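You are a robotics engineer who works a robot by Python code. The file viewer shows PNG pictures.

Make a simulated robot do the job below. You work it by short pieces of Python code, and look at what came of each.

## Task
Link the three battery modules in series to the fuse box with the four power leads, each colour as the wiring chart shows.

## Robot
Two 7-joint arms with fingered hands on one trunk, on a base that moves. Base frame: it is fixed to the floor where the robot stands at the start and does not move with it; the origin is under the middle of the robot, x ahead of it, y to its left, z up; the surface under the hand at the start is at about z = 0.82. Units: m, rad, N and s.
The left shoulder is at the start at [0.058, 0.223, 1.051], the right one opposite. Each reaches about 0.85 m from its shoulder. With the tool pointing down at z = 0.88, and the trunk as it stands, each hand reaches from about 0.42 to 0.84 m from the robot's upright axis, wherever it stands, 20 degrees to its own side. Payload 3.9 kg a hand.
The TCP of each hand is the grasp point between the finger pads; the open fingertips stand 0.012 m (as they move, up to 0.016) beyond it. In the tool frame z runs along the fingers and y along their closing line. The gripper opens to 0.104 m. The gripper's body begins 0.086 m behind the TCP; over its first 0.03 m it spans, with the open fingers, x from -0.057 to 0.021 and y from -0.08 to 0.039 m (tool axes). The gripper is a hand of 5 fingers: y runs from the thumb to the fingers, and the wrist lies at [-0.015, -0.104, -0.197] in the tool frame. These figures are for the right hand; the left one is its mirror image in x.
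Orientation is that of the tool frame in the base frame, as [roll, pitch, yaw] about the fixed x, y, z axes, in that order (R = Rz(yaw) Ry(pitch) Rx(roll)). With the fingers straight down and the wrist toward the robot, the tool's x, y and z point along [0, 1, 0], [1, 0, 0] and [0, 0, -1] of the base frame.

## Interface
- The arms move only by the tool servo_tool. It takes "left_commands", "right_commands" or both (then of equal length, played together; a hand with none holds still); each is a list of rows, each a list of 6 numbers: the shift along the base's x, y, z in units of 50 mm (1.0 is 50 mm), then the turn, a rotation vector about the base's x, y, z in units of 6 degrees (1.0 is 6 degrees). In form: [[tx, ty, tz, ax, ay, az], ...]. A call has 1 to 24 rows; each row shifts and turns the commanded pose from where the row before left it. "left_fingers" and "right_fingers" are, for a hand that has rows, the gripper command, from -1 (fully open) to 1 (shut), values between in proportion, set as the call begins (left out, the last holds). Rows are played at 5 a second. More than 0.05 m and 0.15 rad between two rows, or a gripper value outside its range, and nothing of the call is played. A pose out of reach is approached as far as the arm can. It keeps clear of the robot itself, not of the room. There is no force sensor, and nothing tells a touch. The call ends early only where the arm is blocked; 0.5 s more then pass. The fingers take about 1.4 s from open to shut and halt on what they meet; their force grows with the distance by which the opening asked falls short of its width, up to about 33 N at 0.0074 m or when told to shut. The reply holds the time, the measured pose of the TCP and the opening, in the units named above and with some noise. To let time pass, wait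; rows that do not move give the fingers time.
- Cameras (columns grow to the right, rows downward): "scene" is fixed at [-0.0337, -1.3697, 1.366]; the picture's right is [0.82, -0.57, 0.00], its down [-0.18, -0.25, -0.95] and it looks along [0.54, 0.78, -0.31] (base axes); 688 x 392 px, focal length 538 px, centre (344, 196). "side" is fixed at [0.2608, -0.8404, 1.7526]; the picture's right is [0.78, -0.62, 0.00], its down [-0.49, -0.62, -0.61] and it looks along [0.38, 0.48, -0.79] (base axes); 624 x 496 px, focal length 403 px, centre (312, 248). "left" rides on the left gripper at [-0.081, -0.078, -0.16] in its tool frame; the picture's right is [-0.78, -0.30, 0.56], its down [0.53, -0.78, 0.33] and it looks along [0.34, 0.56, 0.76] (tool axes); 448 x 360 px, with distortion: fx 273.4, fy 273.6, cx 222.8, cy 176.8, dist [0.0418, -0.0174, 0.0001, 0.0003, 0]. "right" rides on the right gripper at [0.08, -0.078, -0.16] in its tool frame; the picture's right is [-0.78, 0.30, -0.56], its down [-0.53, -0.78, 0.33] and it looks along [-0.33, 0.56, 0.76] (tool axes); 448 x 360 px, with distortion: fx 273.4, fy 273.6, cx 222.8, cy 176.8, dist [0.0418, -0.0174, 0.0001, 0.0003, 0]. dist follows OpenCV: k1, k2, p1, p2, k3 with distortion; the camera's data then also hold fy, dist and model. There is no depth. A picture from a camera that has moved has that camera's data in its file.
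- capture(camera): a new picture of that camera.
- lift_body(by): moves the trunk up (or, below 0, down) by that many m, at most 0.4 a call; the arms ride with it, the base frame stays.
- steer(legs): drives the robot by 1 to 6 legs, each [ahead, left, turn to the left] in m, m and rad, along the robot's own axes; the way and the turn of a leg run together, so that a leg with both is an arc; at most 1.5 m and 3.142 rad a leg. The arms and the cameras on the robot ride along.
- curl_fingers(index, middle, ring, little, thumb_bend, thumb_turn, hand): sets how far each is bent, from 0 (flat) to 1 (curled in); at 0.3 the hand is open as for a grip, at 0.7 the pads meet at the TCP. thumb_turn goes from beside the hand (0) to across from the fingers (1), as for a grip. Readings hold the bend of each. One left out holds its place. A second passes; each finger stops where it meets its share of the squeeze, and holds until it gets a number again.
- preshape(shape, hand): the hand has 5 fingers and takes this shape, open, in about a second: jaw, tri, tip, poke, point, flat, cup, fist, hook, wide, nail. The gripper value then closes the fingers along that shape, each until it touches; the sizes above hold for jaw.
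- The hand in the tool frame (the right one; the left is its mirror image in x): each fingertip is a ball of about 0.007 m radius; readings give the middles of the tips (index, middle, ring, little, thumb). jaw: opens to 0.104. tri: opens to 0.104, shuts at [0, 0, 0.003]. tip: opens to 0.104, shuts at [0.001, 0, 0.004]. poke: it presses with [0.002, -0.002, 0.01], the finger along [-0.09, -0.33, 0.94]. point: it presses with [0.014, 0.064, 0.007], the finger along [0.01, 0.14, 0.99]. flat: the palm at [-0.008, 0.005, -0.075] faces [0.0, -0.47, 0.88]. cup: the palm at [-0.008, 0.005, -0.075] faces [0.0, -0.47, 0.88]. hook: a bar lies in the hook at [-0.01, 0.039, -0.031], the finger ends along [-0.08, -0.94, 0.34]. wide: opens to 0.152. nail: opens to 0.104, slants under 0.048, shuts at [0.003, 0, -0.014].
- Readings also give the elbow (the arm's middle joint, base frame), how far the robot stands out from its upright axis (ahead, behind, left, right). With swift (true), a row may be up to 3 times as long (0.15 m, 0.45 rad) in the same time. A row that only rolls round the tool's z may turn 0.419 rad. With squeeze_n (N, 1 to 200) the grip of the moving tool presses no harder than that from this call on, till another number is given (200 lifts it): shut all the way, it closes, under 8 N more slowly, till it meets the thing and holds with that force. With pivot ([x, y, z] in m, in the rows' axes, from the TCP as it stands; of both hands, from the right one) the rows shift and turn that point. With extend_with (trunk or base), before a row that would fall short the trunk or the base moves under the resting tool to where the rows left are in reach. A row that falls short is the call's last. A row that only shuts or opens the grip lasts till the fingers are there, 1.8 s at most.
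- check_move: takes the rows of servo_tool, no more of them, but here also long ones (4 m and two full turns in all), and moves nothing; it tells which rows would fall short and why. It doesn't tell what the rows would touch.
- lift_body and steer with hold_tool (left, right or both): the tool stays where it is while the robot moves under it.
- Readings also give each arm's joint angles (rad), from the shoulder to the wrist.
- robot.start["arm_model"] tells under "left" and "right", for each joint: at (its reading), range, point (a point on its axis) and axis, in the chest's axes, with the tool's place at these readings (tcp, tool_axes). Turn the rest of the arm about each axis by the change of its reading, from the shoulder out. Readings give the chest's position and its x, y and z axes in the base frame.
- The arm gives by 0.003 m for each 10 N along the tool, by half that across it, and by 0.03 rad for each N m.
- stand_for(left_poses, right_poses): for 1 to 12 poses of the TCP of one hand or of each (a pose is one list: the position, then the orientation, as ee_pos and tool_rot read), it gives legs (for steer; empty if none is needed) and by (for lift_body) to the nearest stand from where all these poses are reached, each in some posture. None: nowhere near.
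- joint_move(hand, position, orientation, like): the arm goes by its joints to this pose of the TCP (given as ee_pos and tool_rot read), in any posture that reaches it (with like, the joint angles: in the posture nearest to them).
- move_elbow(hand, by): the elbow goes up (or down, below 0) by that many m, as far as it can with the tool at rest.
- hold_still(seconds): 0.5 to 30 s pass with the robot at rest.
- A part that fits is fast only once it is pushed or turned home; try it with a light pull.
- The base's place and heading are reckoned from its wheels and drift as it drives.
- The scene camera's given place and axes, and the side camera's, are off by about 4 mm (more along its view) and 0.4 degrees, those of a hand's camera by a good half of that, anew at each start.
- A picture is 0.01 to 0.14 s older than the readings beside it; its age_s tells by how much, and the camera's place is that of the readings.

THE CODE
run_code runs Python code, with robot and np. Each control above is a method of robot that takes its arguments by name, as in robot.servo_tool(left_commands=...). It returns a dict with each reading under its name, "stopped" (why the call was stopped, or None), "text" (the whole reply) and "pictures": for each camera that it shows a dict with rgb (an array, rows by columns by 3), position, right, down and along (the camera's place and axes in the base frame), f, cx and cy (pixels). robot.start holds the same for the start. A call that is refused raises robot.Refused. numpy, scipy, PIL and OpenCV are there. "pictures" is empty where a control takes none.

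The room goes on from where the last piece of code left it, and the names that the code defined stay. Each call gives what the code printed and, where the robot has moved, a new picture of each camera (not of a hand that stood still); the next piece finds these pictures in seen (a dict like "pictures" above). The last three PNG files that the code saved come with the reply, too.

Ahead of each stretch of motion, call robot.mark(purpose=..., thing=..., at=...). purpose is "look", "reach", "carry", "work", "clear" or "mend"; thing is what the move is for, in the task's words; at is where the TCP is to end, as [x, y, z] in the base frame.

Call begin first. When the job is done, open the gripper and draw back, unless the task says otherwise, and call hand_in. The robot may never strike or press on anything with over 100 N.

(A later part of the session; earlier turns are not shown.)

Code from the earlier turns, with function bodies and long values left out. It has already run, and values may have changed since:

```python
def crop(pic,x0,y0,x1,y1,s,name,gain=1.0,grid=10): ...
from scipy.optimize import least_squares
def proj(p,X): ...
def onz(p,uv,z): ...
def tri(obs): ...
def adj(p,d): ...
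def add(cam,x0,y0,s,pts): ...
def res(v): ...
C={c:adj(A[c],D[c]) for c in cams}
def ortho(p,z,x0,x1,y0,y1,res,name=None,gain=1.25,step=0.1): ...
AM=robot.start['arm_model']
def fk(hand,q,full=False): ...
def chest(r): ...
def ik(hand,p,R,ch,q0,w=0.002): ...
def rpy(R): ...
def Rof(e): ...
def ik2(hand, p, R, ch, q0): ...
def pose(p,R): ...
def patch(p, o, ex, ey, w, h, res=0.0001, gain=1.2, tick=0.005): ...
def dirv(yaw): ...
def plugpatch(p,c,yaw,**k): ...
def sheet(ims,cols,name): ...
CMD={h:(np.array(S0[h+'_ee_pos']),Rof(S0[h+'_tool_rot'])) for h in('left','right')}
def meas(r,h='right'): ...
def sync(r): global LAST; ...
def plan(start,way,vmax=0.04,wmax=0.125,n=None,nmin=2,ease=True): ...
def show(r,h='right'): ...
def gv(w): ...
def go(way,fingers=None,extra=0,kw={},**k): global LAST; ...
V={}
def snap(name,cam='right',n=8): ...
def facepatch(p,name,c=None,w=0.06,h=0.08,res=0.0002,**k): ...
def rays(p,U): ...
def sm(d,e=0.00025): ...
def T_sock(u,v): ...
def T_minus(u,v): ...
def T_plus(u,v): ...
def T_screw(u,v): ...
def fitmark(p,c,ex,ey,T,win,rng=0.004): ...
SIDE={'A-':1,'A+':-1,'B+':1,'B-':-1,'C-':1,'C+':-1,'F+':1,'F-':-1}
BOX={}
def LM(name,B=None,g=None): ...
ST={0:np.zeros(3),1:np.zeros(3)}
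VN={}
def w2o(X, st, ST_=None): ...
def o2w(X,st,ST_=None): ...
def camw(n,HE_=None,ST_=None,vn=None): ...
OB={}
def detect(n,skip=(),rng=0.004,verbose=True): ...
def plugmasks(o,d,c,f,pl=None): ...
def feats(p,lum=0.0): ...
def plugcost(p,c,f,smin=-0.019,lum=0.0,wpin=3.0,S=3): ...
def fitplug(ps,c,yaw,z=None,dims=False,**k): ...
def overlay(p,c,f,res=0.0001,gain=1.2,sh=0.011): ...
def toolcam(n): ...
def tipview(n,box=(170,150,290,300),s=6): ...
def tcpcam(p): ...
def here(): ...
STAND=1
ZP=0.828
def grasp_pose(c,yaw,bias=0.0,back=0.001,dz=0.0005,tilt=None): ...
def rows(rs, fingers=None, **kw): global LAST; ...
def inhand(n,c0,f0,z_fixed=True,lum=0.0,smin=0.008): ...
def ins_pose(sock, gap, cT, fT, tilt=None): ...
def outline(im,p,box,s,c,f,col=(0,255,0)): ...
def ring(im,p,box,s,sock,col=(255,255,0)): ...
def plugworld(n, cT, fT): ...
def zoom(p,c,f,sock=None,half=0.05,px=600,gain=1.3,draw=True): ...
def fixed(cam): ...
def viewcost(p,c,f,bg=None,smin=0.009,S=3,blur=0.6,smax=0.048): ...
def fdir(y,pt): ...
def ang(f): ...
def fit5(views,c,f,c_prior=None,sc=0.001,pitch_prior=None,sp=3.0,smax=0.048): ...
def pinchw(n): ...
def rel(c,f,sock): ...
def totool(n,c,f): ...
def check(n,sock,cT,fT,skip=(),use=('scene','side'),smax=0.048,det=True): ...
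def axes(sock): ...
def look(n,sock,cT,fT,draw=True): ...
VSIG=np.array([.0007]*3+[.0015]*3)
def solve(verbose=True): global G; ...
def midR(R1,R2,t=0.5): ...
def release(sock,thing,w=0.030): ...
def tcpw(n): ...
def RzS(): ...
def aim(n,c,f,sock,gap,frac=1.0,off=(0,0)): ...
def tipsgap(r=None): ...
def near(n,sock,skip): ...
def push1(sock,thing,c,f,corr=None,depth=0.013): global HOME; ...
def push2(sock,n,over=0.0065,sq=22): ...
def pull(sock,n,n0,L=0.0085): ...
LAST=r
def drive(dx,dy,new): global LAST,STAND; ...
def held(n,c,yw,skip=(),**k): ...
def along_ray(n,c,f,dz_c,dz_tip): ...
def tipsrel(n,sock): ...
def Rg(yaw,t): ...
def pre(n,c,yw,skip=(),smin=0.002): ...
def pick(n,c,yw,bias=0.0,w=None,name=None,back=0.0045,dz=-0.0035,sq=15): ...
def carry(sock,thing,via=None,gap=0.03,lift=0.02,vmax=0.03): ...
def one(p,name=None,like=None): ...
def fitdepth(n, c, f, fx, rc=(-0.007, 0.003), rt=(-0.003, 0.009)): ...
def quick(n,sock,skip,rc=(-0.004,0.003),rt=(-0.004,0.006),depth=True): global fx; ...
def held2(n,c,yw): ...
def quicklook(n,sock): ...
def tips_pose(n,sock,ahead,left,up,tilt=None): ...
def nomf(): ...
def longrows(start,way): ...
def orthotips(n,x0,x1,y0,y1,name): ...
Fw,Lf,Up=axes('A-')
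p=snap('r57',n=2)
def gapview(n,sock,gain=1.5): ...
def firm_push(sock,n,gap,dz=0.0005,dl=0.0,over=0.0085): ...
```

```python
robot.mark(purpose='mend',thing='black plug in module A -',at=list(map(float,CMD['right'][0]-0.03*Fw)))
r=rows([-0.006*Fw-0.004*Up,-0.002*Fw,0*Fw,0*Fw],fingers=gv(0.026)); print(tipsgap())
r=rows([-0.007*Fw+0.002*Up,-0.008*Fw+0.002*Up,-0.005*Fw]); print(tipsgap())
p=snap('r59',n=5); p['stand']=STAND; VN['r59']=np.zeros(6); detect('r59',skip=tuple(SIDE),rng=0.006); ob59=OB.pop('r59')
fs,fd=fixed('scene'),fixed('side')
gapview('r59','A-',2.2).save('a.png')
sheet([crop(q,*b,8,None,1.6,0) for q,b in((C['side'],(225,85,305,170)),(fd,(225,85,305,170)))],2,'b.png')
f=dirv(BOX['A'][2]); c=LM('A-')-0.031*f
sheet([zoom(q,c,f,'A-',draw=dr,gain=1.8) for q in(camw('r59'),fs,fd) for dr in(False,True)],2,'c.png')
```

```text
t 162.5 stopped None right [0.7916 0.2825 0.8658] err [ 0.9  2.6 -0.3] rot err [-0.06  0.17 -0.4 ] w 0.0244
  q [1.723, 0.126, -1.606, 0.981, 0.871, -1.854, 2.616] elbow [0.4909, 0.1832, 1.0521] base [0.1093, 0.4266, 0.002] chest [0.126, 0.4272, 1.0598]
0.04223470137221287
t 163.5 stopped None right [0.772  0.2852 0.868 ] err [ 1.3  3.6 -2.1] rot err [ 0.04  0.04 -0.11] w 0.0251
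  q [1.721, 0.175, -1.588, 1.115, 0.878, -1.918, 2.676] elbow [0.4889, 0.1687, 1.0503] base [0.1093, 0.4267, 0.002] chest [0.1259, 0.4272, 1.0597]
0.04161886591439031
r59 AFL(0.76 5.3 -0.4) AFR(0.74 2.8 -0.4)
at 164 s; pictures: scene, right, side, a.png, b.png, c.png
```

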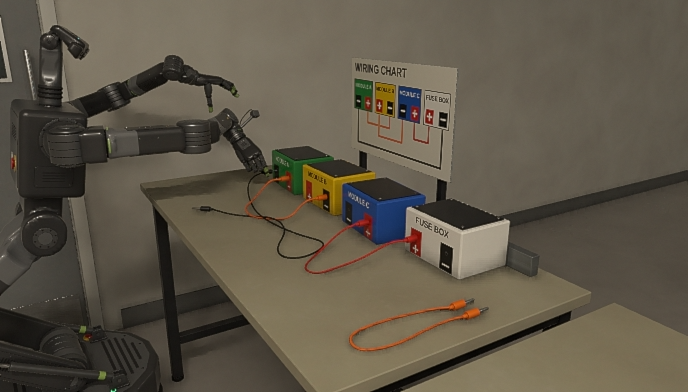

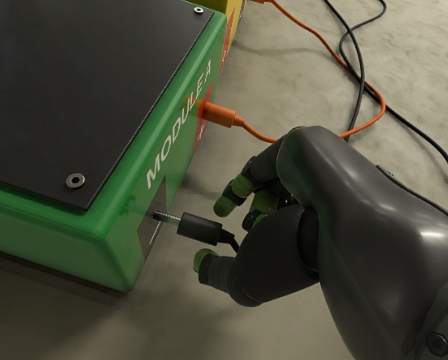

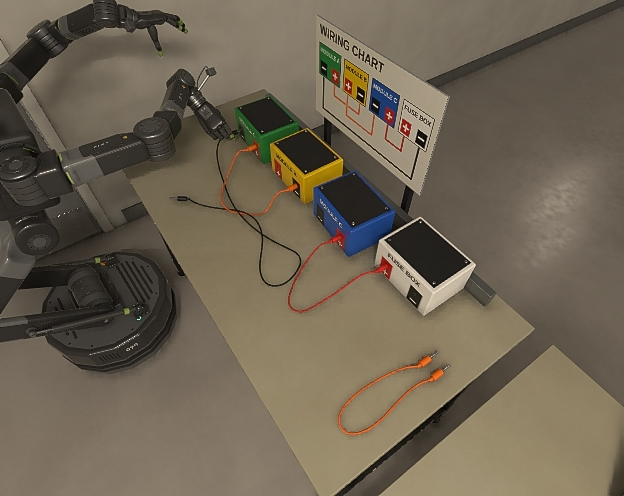

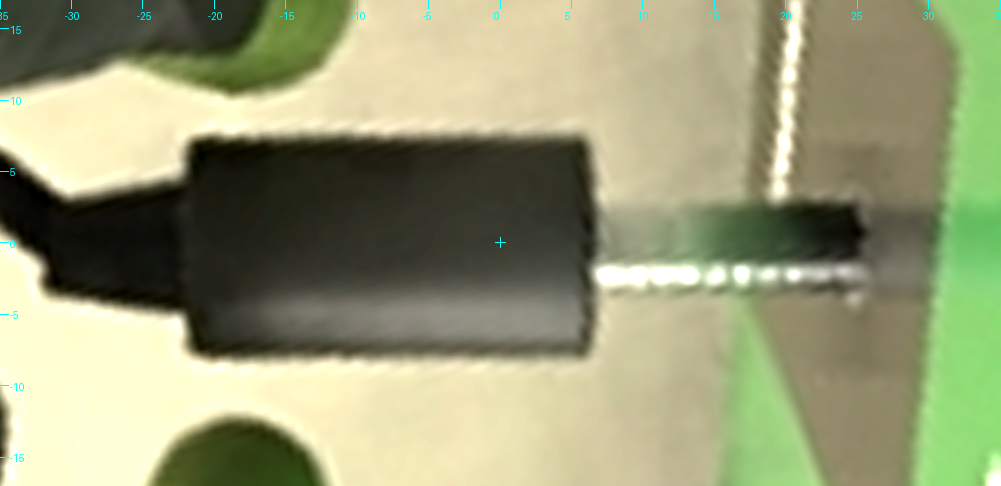

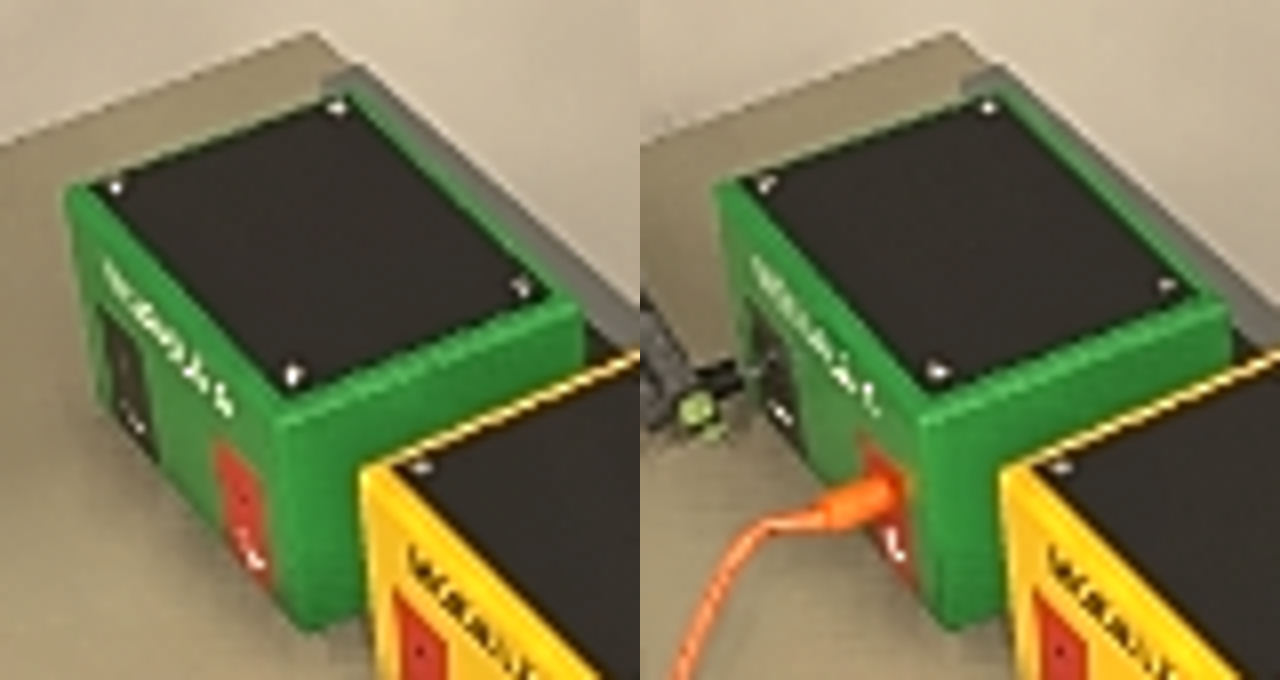

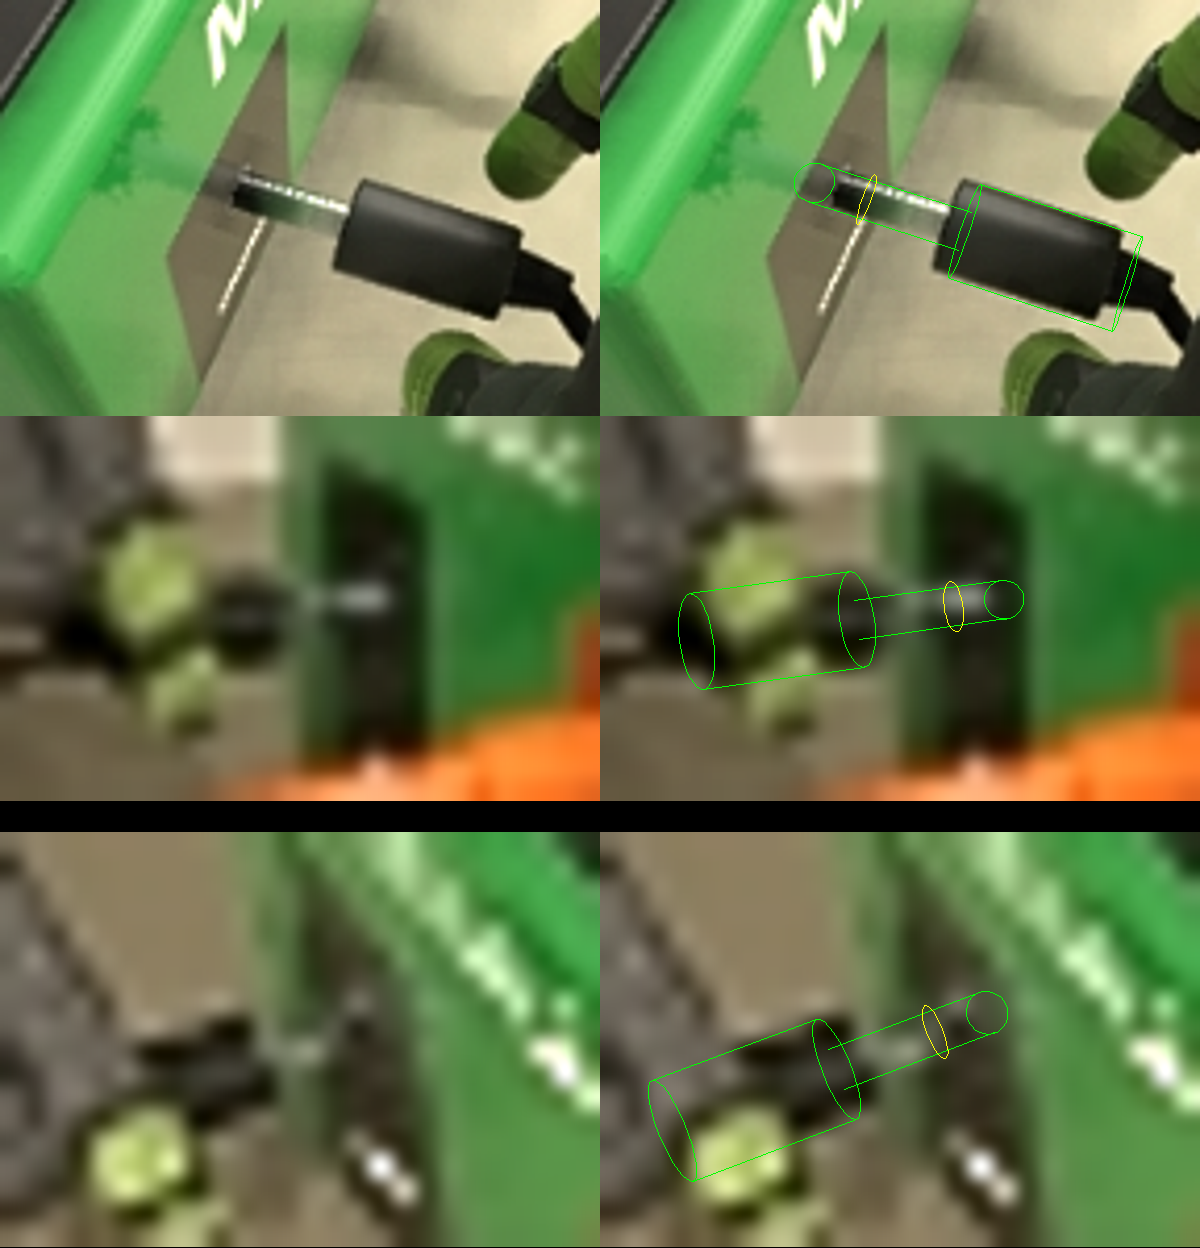

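```python
def locate(n,st=False,box=None):
    # fit only this view's small error (and, on request, the stand's drift or one box's shift)
    ks=list(OB[n]); uv=np.array([OB[n][k] for k in ks]); sg=np.array([0.13 if k[:2] in SIDE else 0.25 for k in ks]); s0=ST[V[n]['stand']].copy()
    def un(v):
        S=dict(ST); S[V[n]['stand']]=s0+v[6:9]; B=dict(BOX)
        if box: B[box]=BOX[box]+v[9:12]*[1,1,57.3]
        return S,B
    def f(v):
        S,B=un(v); e=proj(camw(n,None,S,v[:6]),np.array([LM(k,B) for k in ks]))-uv
        return np.r_[(e/sg[:,None]).ravel(),v[:6]/VSIG,v[6:9]/(0.01 if st else 1e-5),v[9:12]/np.array([0.01,0.01,0.03])]
    s=least_squares(f,np.zeros(12),x_scale=0.001,loss='soft_l1',f_scale=2); S,B=un(s.x); ST.update(S); BOX.update(B); VN[n]=s.x[:6]
    print('vn',(s.x[:6]*1e3).round(1),'st',(ST[V[n]['stand']]*1e3).round(1),'rms',np.sqrt((s.fun[:2*len(ks)]**2).mean()).round(2),BOX[box] if box else '')
def solve(verbose=False):
    locate(list(OB)[-1])
OB['r59']=ob59; print(BOX['A']); locate('r59',box='A'); print(tipsrel('r59','A-'))
gapview('r59','A-',2.2).save('a.png')
cc=LM('A-')-0.0327*dirv(BOX['A'][2]); ff=dirv(BOX['A'][2])
sheet([zoom(q,cc,ff,'A-',gain=2.0,half=0.04) for q in(camw('r59'),fs,fd)],2,'c.png')
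```

```text
[ 0.8088  0.2232 -5.1896]
vn [ 0.  0.  0.  0.  0. -0.] st [-1.2  3.7  2.6] rms 0.01 [ 0.8128  0.2227 -6.087 ]
[array([-43.7, -22.7,  -2.2]), array([-42.7,  18.9,  -1. ])]
at 164 s; pictures: a.png, c.png
```

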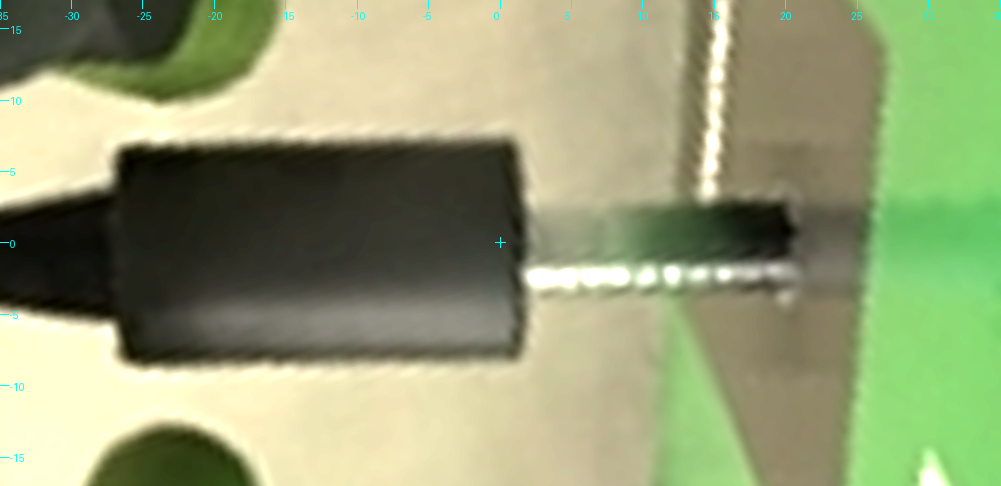

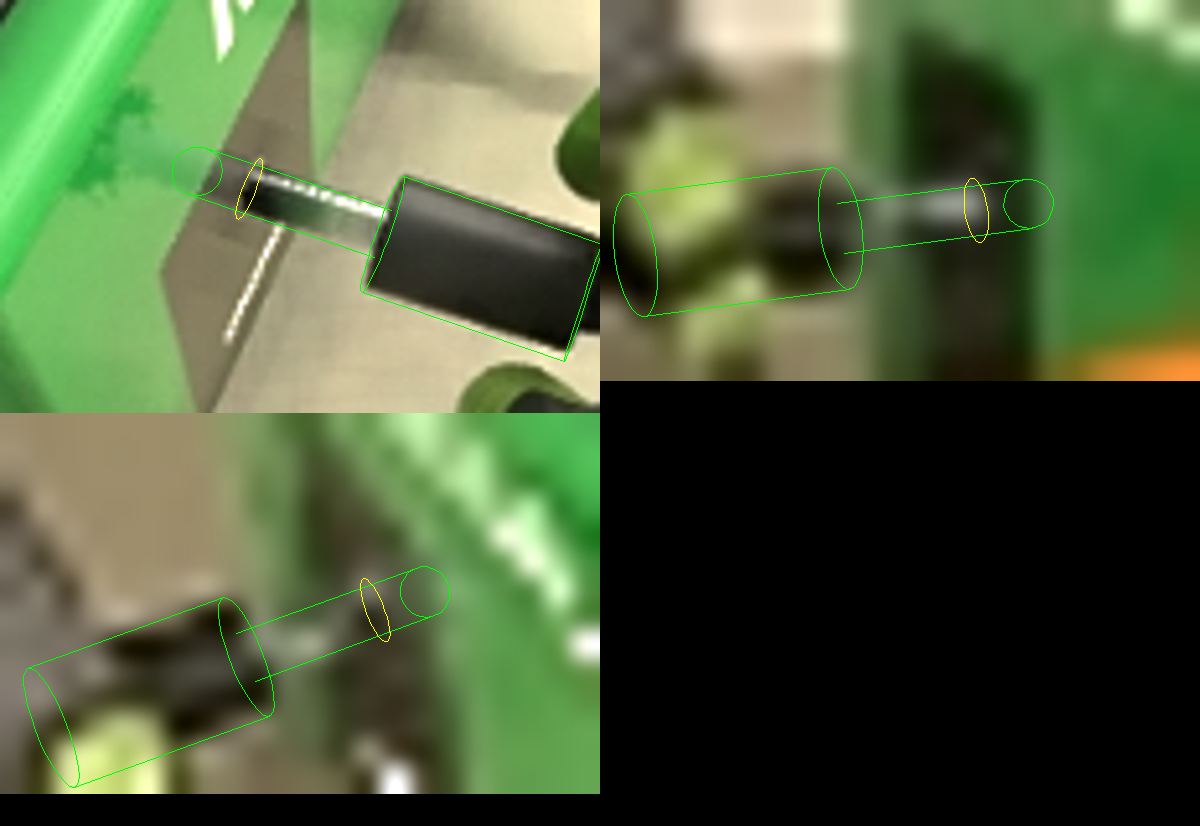

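```python
Fw,Lf,Up=axes('A-')
r=rows([0.003*Fw+0.0012*Lf+0.0012*Up,0.003*Fw],fingers=gv(0.021))
p=snap('r60',n=4); p['stand']=STAND; VN['r60']=np.zeros(6); detect('r60',skip=tuple(SIDE)); solve(); print(tipsrel('r60','A-'),r['right_fingertips'])
for n,s in(('r30','A+'),('r49','B-')): print(n,tipsrel(n,s))
sheet([gapview('r60','A-',2.2),gapview('r49','B-',1.6)],1,'a.png')
```

```text
t 164.4 stopped None right [0.7778 0.2854 0.8708] err [ 1.   3.2 -0.5] rot err [-0.02  0.05 -0.14] w 0.022
  q [1.723, 0.157, -1.588, 1.07, 0.874, -1.902, 2.653] elbow [0.4873, 0.1712, 1.0527] base [0.1093, 0.4266, 0.002] chest [0.126, 0.4273, 1.0597]
r60 AFL(0.82 -0.5 0.4) AFR(0.74 -0.4 0.3)
vn [-0.3 -0.4  0.2 -0.1 -0.2  0.2] st [-1.2  3.7  2.6] rms 0.13 
[array([-35.8, -17.5,   0.3]), array([-36.5,  16.3,   1.2])] [[0.0014, 0.0163, 0.0032], [-0.0079, -0.0038, -0.0471], [-0.0249, -0.0072, -0.0562], [-0.0355, -0.0077, -0.0625], [0.0006, -0.0175, 0.0018]]
r30 [array([-22.5, -19.9,  -1. ]), array([-22.4,  21.9,  -0.5])]
r49 [array([-37.9, -21.1,  -1.9]), array([-38.3,  22.1,  -1.6])]
at 164 s; pictures: scene, right, side, a.png
```

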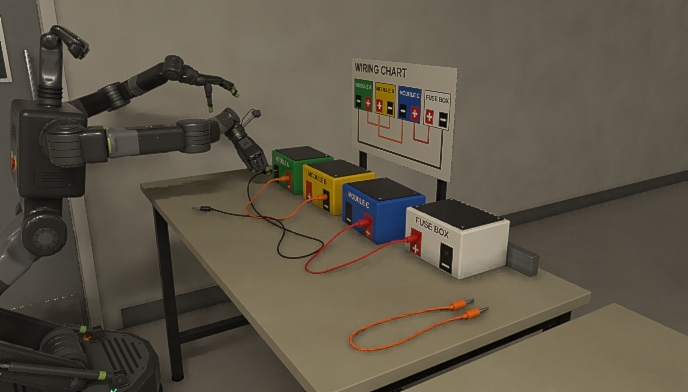

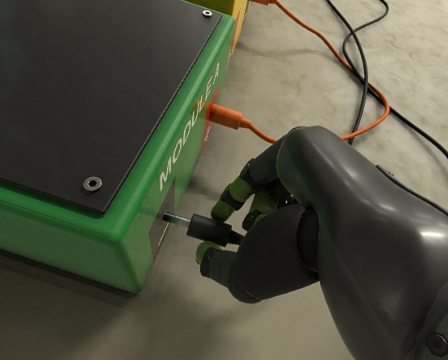

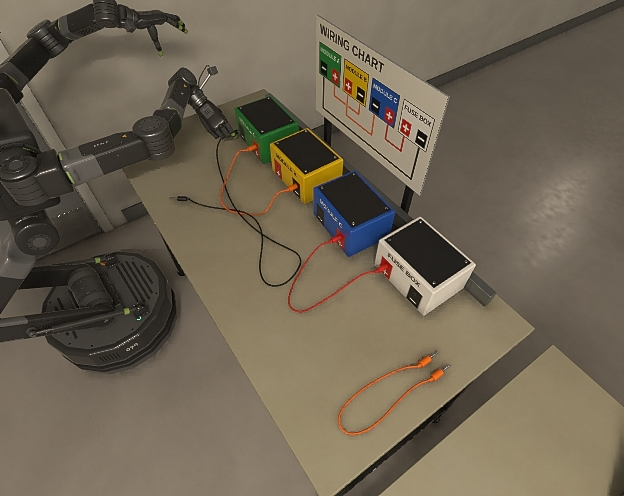

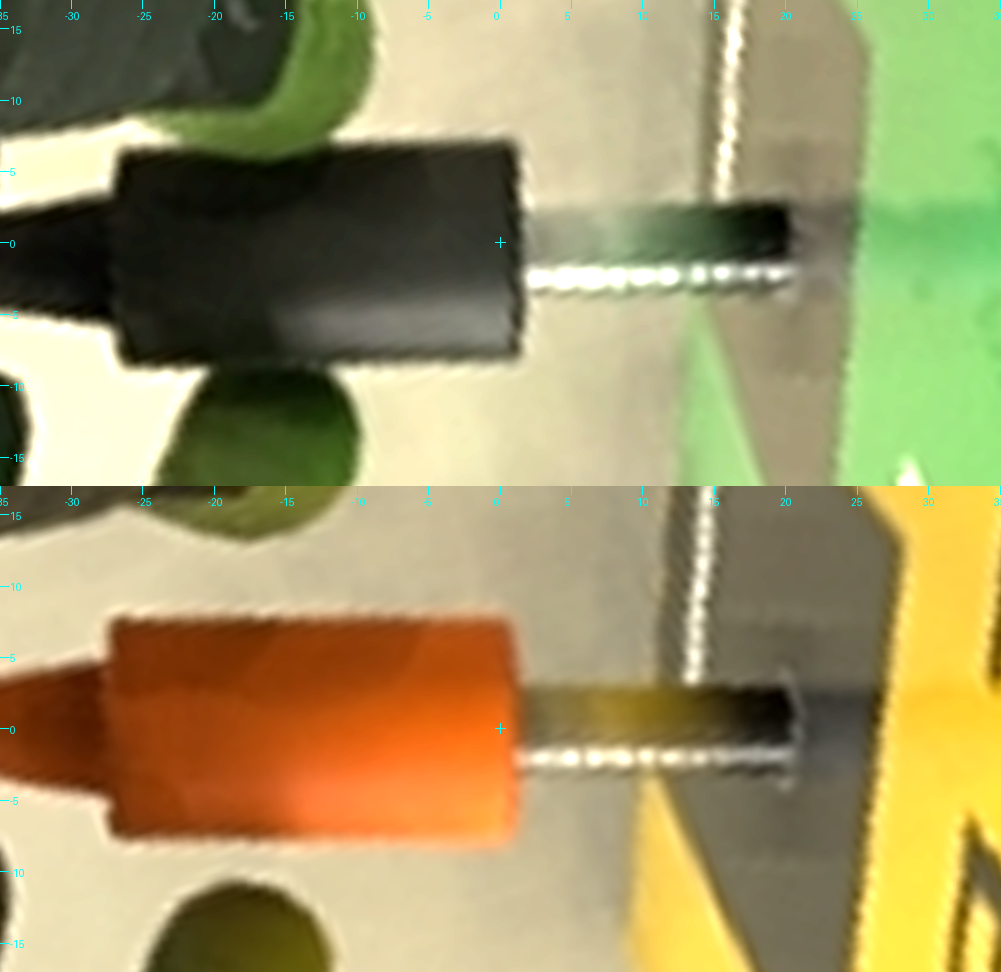

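```python
r=rows([0*Fw]*3,fingers=1.0,squeeze_n=20); print(tipsgap(),r['right_fingertips'][0],r['right_fingertips'][4])
robot.mark(purpose='work',thing='black plug into module A -',at=list(map(float,CMD['right'][0]+0.021*Fw)))
r=rows([0.003*Fw,0.003*Fw,0.003*Fw]); print(tipsgap(),r['right_fingertips'][0],r['right_fingertips'][4])
p=snap('r61',n=2); p['stand']=STAND; VN['r61']=np.zeros(6); gapview('r61','A-',2.2).save('a.png'); print(tipsrel('r61','A-'))
```

```text
t 166.4 stopped None right [0.7776 0.2853 0.8708] err [ 0.8  3.1 -0.5] rot err [-0.02  0.05 -0.14] w 0.0109
  q [1.723, 0.157, -1.588, 1.072, 0.874, -1.904, 2.653] elbow [0.4873, 0.1712, 1.0527] base [0.1093, 0.4266, 0.002] chest [0.126, 0.4273, 1.0597]
0.024440949245068202 [0.0016, 0.0114, 0.0037] [0.0002, -0.013, 0.0035]
t 167.4 stopped None right [0.7858 0.2854 0.8704] err [ 0.   4.1 -0.9] rot err [-0.04  0.34 -0.22] w 0.0111
  q [1.723, 0.134, -1.588, 1.012, 0.867, -1.881, 2.621] elbow [0.4904, 0.1797, 1.051] base [0.1092, 0.4266, 0.002] chest [0.1247, 0.4282, 1.0593]
0.025850531909421128 [0.0016, 0.0114, 0.0037] [-0.001, -0.0143, 0.0027]
[array([-28.7, -12.1,   0.1]), array([-30.9,  13.6,  -0.2])]
at 167 s; pictures: scene, right, side, a.png
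```

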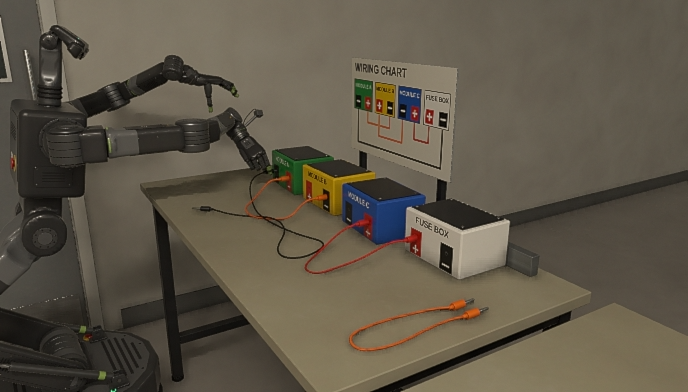

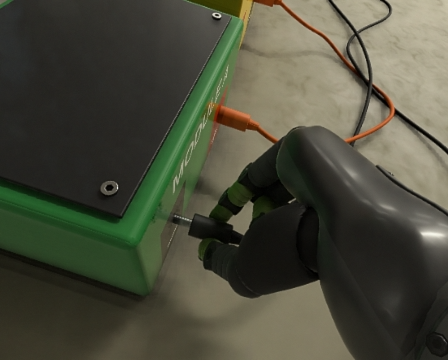

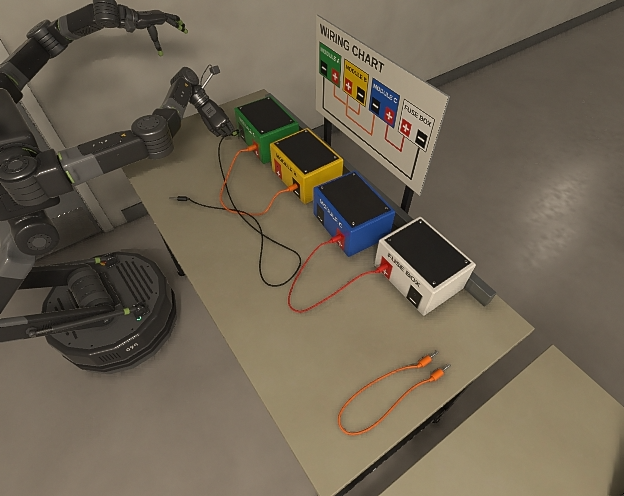

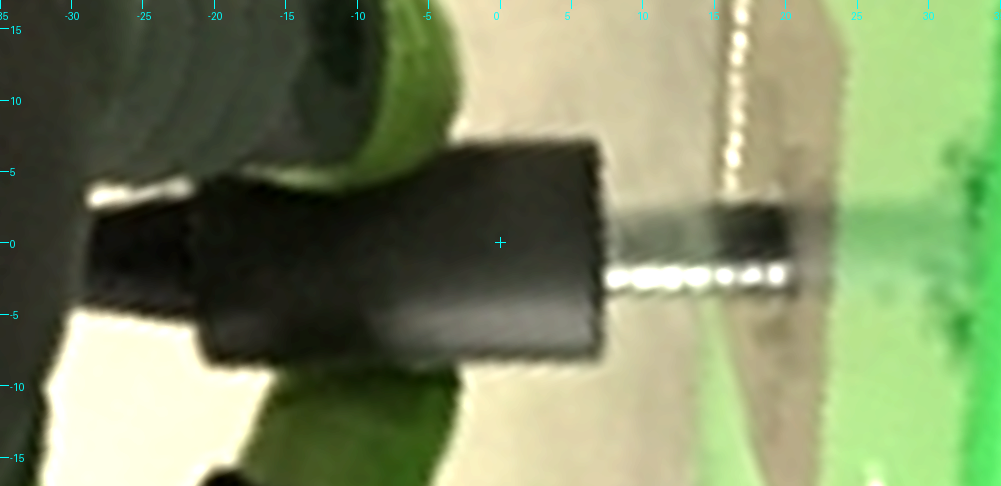

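```python
r=rows([0.004*Fw]*3+[0.003*Fw,0.002*Fw,0.0015*Fw,0*Fw],fingers=1.0,squeeze_n=22); print(tipsgap(),r['right_fingertips'][0],r['right_fingertips'][4])
p=snap('r62',n=3); p['stand']=STAND; VN['r62']=np.zeros(6); gapview('r62','A-',2.2).save('a.png'); print(tipsrel('r62','A-'))
```

```text
t 169.0 stopped None right [0.8011 0.2853 0.8717] err [-3.1  5.9  0.4] rot err [-0.07  0.52 -0.31] w 0.0107
  q [1.723, 0.082, -1.588, 0.878, 0.855, -1.833, 2.557] elbow [0.4898, 0.1945, 1.0491] base [0.1093, 0.4266, 0.002] chest [0.125, 0.4273, 1.0606]
0.023045606956641432 [0.0012, 0.0104, 0.0027] [-0.0033, -0.0122, 0.0024]
[array([-13.9,  -8.8,   0.4]), array([-17.6,  13.9,  -1.3])]
at 169 s; pictures: scene, right, side, a.png
```

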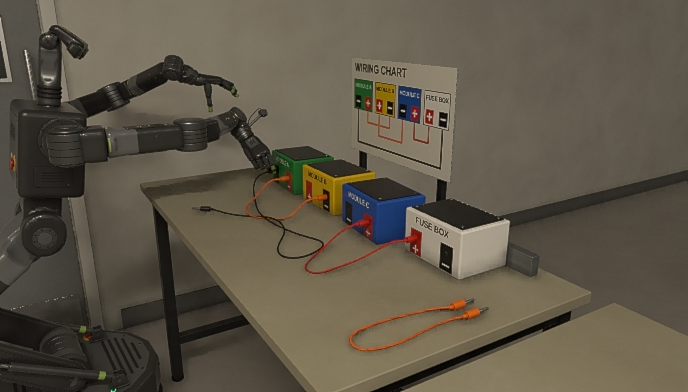

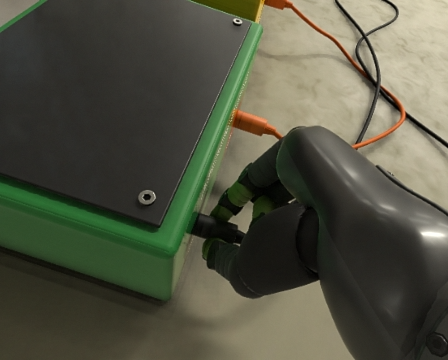

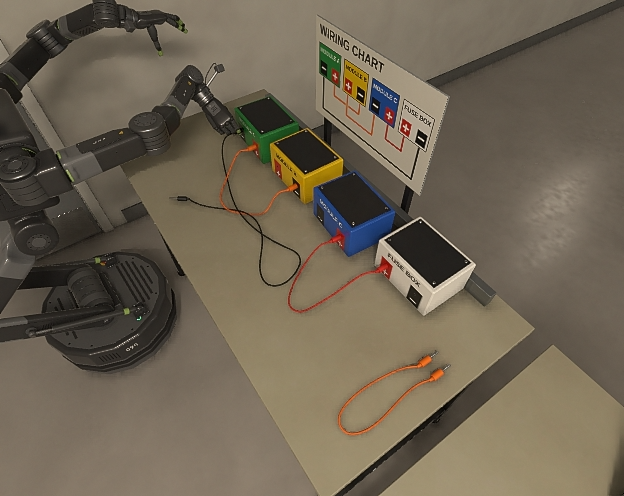

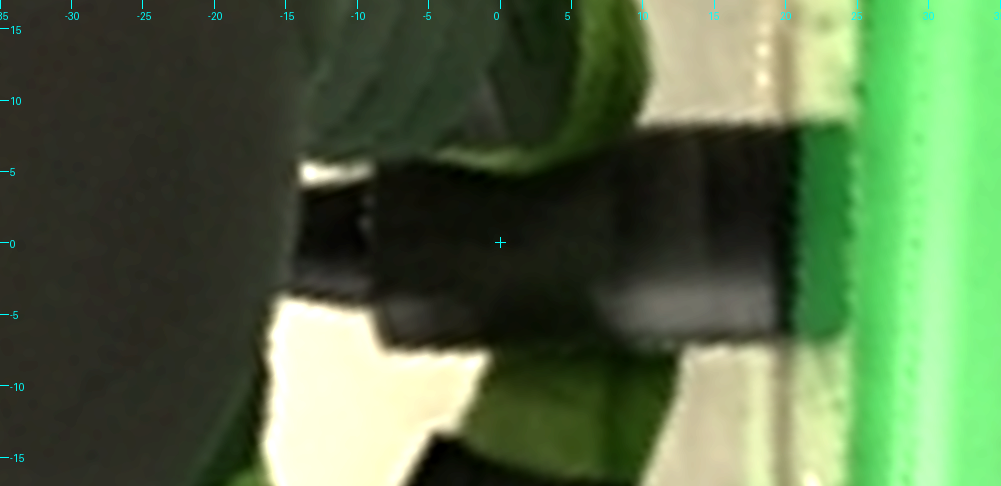

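```python
import inspect
robot.mark(purpose='work',thing='black lead plug in A-',at=list(map(float,CMD['right'][0]-0.0095*axes('A-')[0])))
pull('A-','r63','r62',0.0095)
print(tipsrel('r62','A-'),tipsrel('r63','A-'))
```

```text
t 170.1 stopped None right [0.7983 0.2836 0.8724] err [3.6 3.3 1.1] rot err [ 0.09  0.09 -0.09] w 0.0128
  q [1.737, 0.11, -1.616, 0.944, 0.883, -1.84, 2.597] elbow [0.4916, 0.1862, 1.0523] base [0.1095, 0.4266, 0.002] chest [0.1263, 0.4282, 1.0598]
[0.0012, 0.0104, 0.0027] [0.0009, -0.0141, 0.0032]
[array([-13.9,  -8.8,   0.4]), array([-17.6,  13.9,  -1.3])] [array([-18.9,  -9.9,   1.3]), array([-18.4,  14.6,   0.7])]
at 170 s; pictures: scene, right, side, a.png
```

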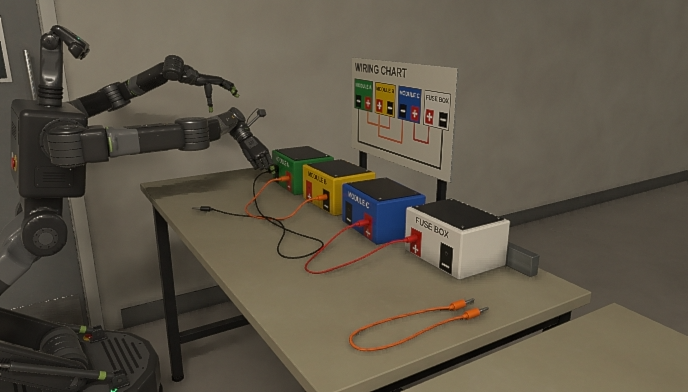

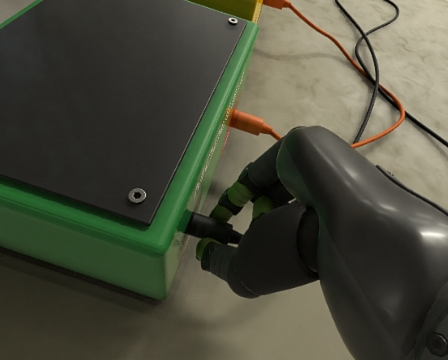

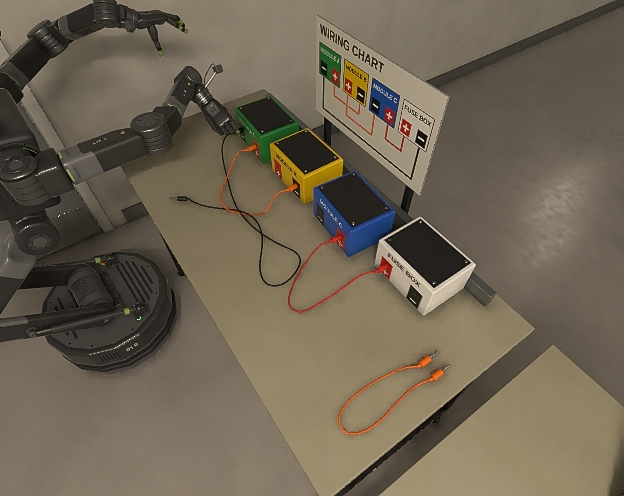

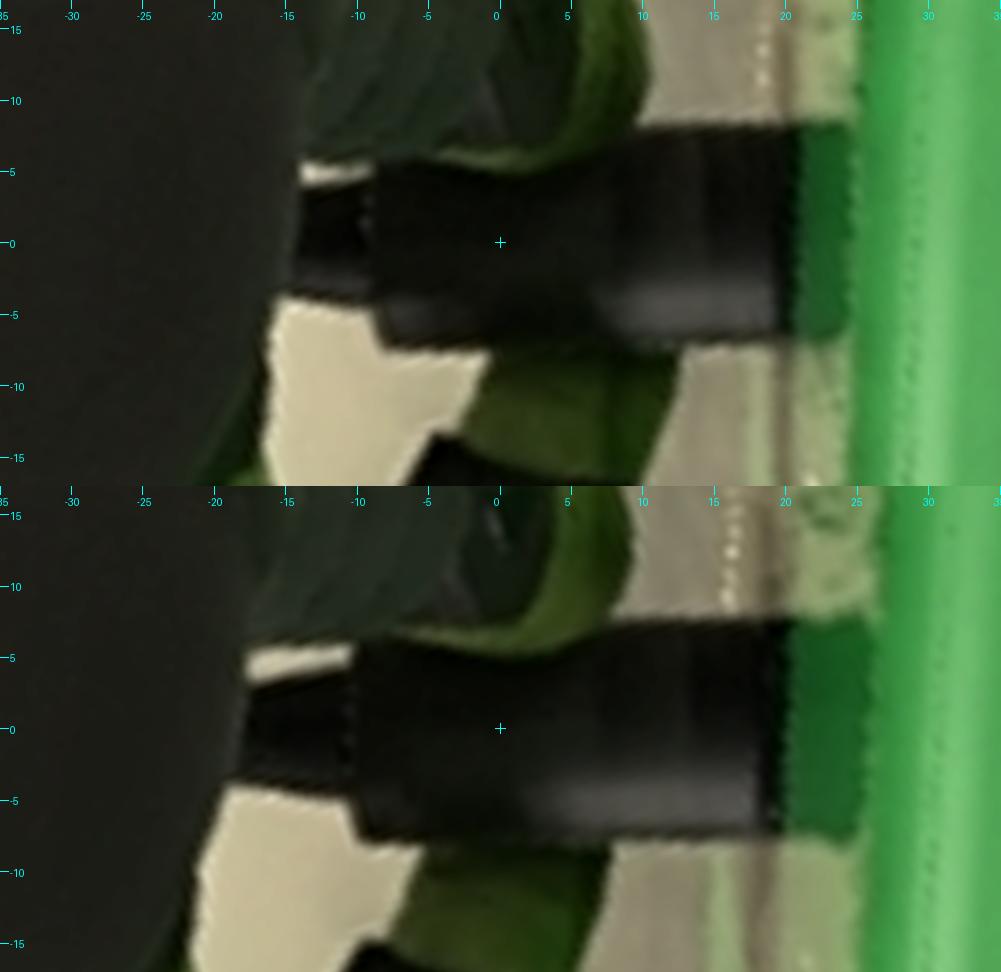

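```python
DONE=('C+','F+','A+','B-','A-')
fs=fixed('scene'); fi=fixed('side')
a=ortho(fi,0.824,0.38,0.85,-0.42,0.32,0.0007,gain=1.5); b=ortho(fs,0.824,0.38,0.85,-0.42,0.32,0.0007,gain=1.5)
sheet([a,b],1,'a.png')
ortho(camw('r63'),0.824,0.42,0.8,-0.35,0.2,0.0005,'b.png',gain=1.5)
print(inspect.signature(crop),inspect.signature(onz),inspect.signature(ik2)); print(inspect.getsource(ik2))
```

```text
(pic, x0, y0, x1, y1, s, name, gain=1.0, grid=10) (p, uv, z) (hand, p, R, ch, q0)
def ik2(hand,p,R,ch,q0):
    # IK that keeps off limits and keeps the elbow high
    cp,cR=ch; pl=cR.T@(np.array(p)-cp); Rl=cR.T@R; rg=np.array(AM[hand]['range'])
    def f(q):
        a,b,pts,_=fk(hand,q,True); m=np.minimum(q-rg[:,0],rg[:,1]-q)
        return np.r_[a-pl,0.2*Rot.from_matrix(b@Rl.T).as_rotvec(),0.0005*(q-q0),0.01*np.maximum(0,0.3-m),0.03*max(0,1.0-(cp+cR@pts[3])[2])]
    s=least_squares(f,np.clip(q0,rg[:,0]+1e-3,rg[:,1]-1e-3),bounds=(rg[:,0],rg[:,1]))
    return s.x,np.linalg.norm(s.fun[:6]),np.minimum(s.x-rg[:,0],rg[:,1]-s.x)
at 170 s; pictures: a.png, b.png
```

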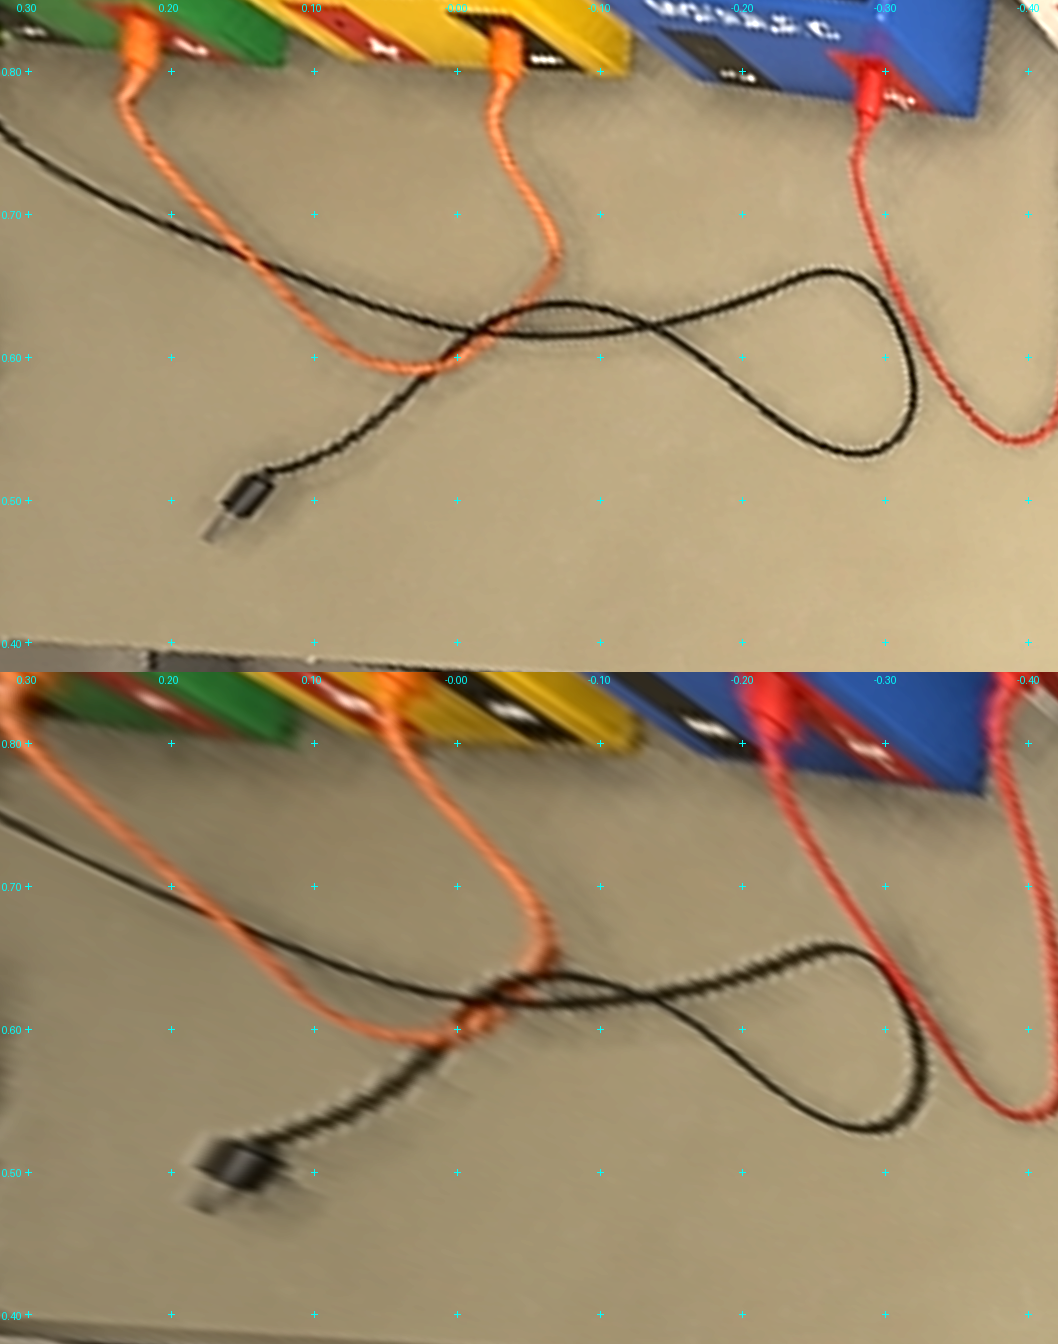

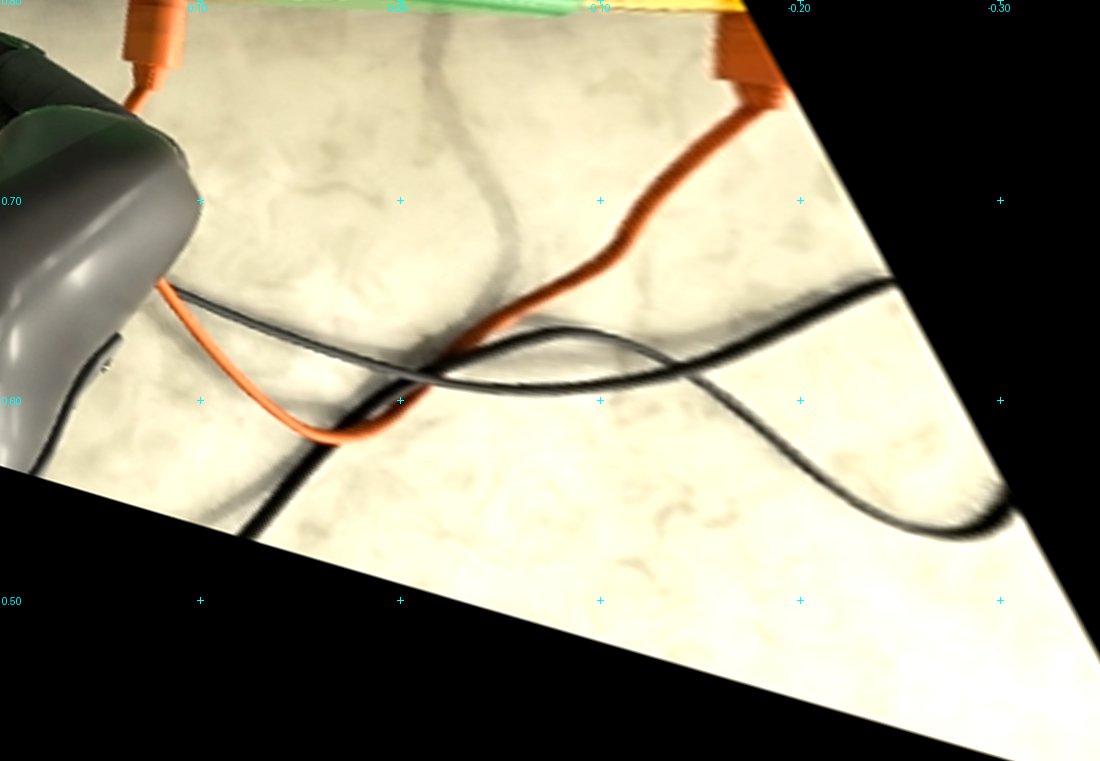

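```python
print([k for k in LAST.keys()])
print(LAST['text'][:1500])
KA=onz(fi,(0,0),0.828)
def tipbody(p,uvs): return [onz(p,uv,0.828) for uv in uvs]
ortho(fi,0.828,0.44,0.57,0.08,0.22,0.00015,'a.png',gain=1.5,step=0.02)
```

```text
['stopped', 'text', 't', 'left_ee_pos', 'left_tool_rot', 'left_gripper_width', 'left_shape', 'left_bend', 'left_fingertips', 'left_joint angles', 'left_elbow', 'right_ee_pos', 'right_tool_rot', 'right_gripper_width', 'right_shape', 'right_bend', 'right_fingertips', 'right_joint angles', 'right_elbow', "right joints allow a turn about the tool's z of", 'trunk travel left (down, up)', 'robot x, y, heading', 'stands out', 'chest position', 'chest axes', 'pictures']
t: 170.1
left_ee_pos: [0.7692, 0.6082, 1.0753]
left_tool_rot: [2.71, 0.001, 1.571]
left_gripper_width: 0.1037
left_shape: jaw
left_bend: [0.3, 0.3, 0.3, 0.3, 0.3, 0.97]
left_fingertips: [[-0.0061, 0.0577, 0.0031], [0.0115, 0.0592, 0.0042], [0.028, 0.0598, -0.0004], [0.0428, 0.0574, -0.0192], [-0.0001, -0.0589, 0.0018]]
left_joint angles: [1.876, 0.702, -1.265, 1.66, 0.845, -1.304, 0.946]
left_elbow: [0.4203, 0.8453, 1.0962]
right_ee_pos: [0.7983, 0.2836, 0.8724]
right_tool_rot: [-3.14, -0.452, -0.125]
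right_gripper_width: 0.0128
right_shape: tip
right_bend: [0.67, 1.0, 1.0, 1.0, 0.65, 1.0]
right_fingertips: [[0.0012, 0.0104, 0.0027], [-0.0082, -0.0029, -0.0584], [-0.0247, -0.0038, -0.0662], [-0.0363, -0.005, -0.0701], [0.0009, -0.0141, 0.0032]]
right_joint angles: [1.737, 0.11, -1.616, 0.944, 0.883, -1.84, 2.597]
right_elbow: [0.4916, 0.1862, 1.0523]
right joints allow a turn about the tool's z of: [0.524, -2.443]
trunk travel left (down, up): [-0.178, 0.213]
robot x, y, heading: [0.1095, 0.4266, 0.002]
stands out: [0.729, 0.422, 0.496, 0.307]
chest position: [0.1263, 0.4282, 1.0598]
chest axes: [[0.9862, 0.0011, -0.1656], [-0.0013, 1.0, -0.0011], [0.1656, 0.0013, 0.9862]]
at 170 s; pictures: a.png
```

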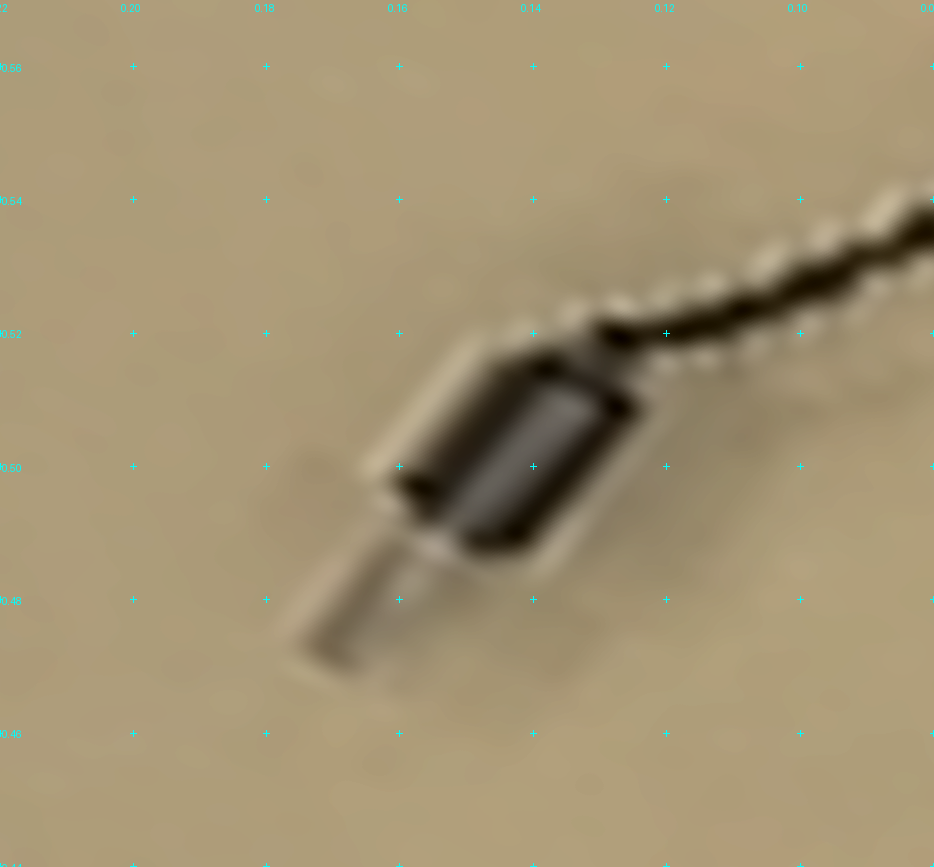

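```python
ka=np.array([0.502,0.1435,ZP]); kay=141
cR0=np.array(LAST['chest axes']).T
def chest(bx,by): return (np.array([bx+0.017,by+0.001,1.06]),cR0)
def pathik(bx,by,poses,q0=None,pr=True):
    q=np.array(LAST['right_joint angles']) if q0 is None else q0; out=[]
    for nm,(p,R) in poses:
        q,e,m=ik2('right',p,R,chest(bx,by),q); out.append('%s e%.3f m%.2f(j%d)'%(nm,e,m.min(),m.argmin()+1))
    print((bx,by),' | '.join(out)); return q
cTn=np.array([0.004,0,0.003]); 
def insW(s,gap): return ins_pose(s,gap,cTn,nomf())
for bx in (0.09,0.12):
  for by in (0.0,0.05,0.1,0.15):
    pathik(bx,by,[('mid',(np.array([0.62,by-0.1,0.93]),Rg(60,26))),('ka',grasp_pose(ka,kay)),('m',(np.array([0.56,-0.2,0.85]),Rg(70,26))),('F-',insW('F-',0.008)),('F-in',insW('F-',-0.036))])
print(np.array(AM['right']['range']))
```

```text
(0.09, 0.0) mid e0.000 m0.41(j4) | ka e0.000 m0.70(j2) | m e0.000 m0.19(j4) | F- e0.000 m0.64(j6) | F-in e0.000 m0.74(j6)
(0.09, 0.05) mid e0.000 m0.41(j4) | ka e0.000 m0.66(j4) | m e0.000 m0.22(j4) | F- e0.000 m0.77(j6) | F-in e0.000 m0.46(j4)
(0.09, 0.1) mid e0.000 m0.41(j4) | ka e0.000 m0.58(j4) | m e0.000 m0.29(j4) | F- e0.000 m0.64(j4) | F-in e0.011 m0.11(j4)
(0.09, 0.15) mid e0.000 m0.41(j4) | ka e0.000 m0.53(j4) | m e0.000 m0.38(j4) | F- e0.005 m0.13(j4) | F-in e0.033 m0.10(j4)
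(0.12, 0.0) mid e0.000 m0.30(j4) | ka e0.000 m0.65(j4) | m e0.000 m0.08(j4) | F- e0.000 m0.60(j6) | F-in e0.000 m0.67(j6)
(0.12, 0.05) mid e0.000 m0.30(j4) | ka e0.000 m0.55(j4) | m e0.000 m0.12(j4) | F- e0.000 m0.73(j6) | F-in e0.000 m0.78(j4)
(0.12, 0.1) mid e0.000 m0.30(j4) | ka e0.000 m0.47(j4) | m e0.000 m0.20(j4) | F- e0.000 m0.86(j6) | F-in e0.000 m0.46(j4)
(0.12, 0.15) mid e0.000 m0.30(j4) | ka e0.000 m0.42(j4) | m e0.000 m0.29(j4) | F- e0.000 m0.57(j4) | F-in e0.014 m0.10(j4)
[[-1.1519  2.9671]
 [-0.4014  2.5656]
 [-2.5656  2.5656]
 [ 0.0349  2.5133]
 [-2.8623  2.8623]
 [-2.0071  2.0071]
 [-3.002   3.002 ]]
at 170 s; pictures: none, as the robot has not moved
```

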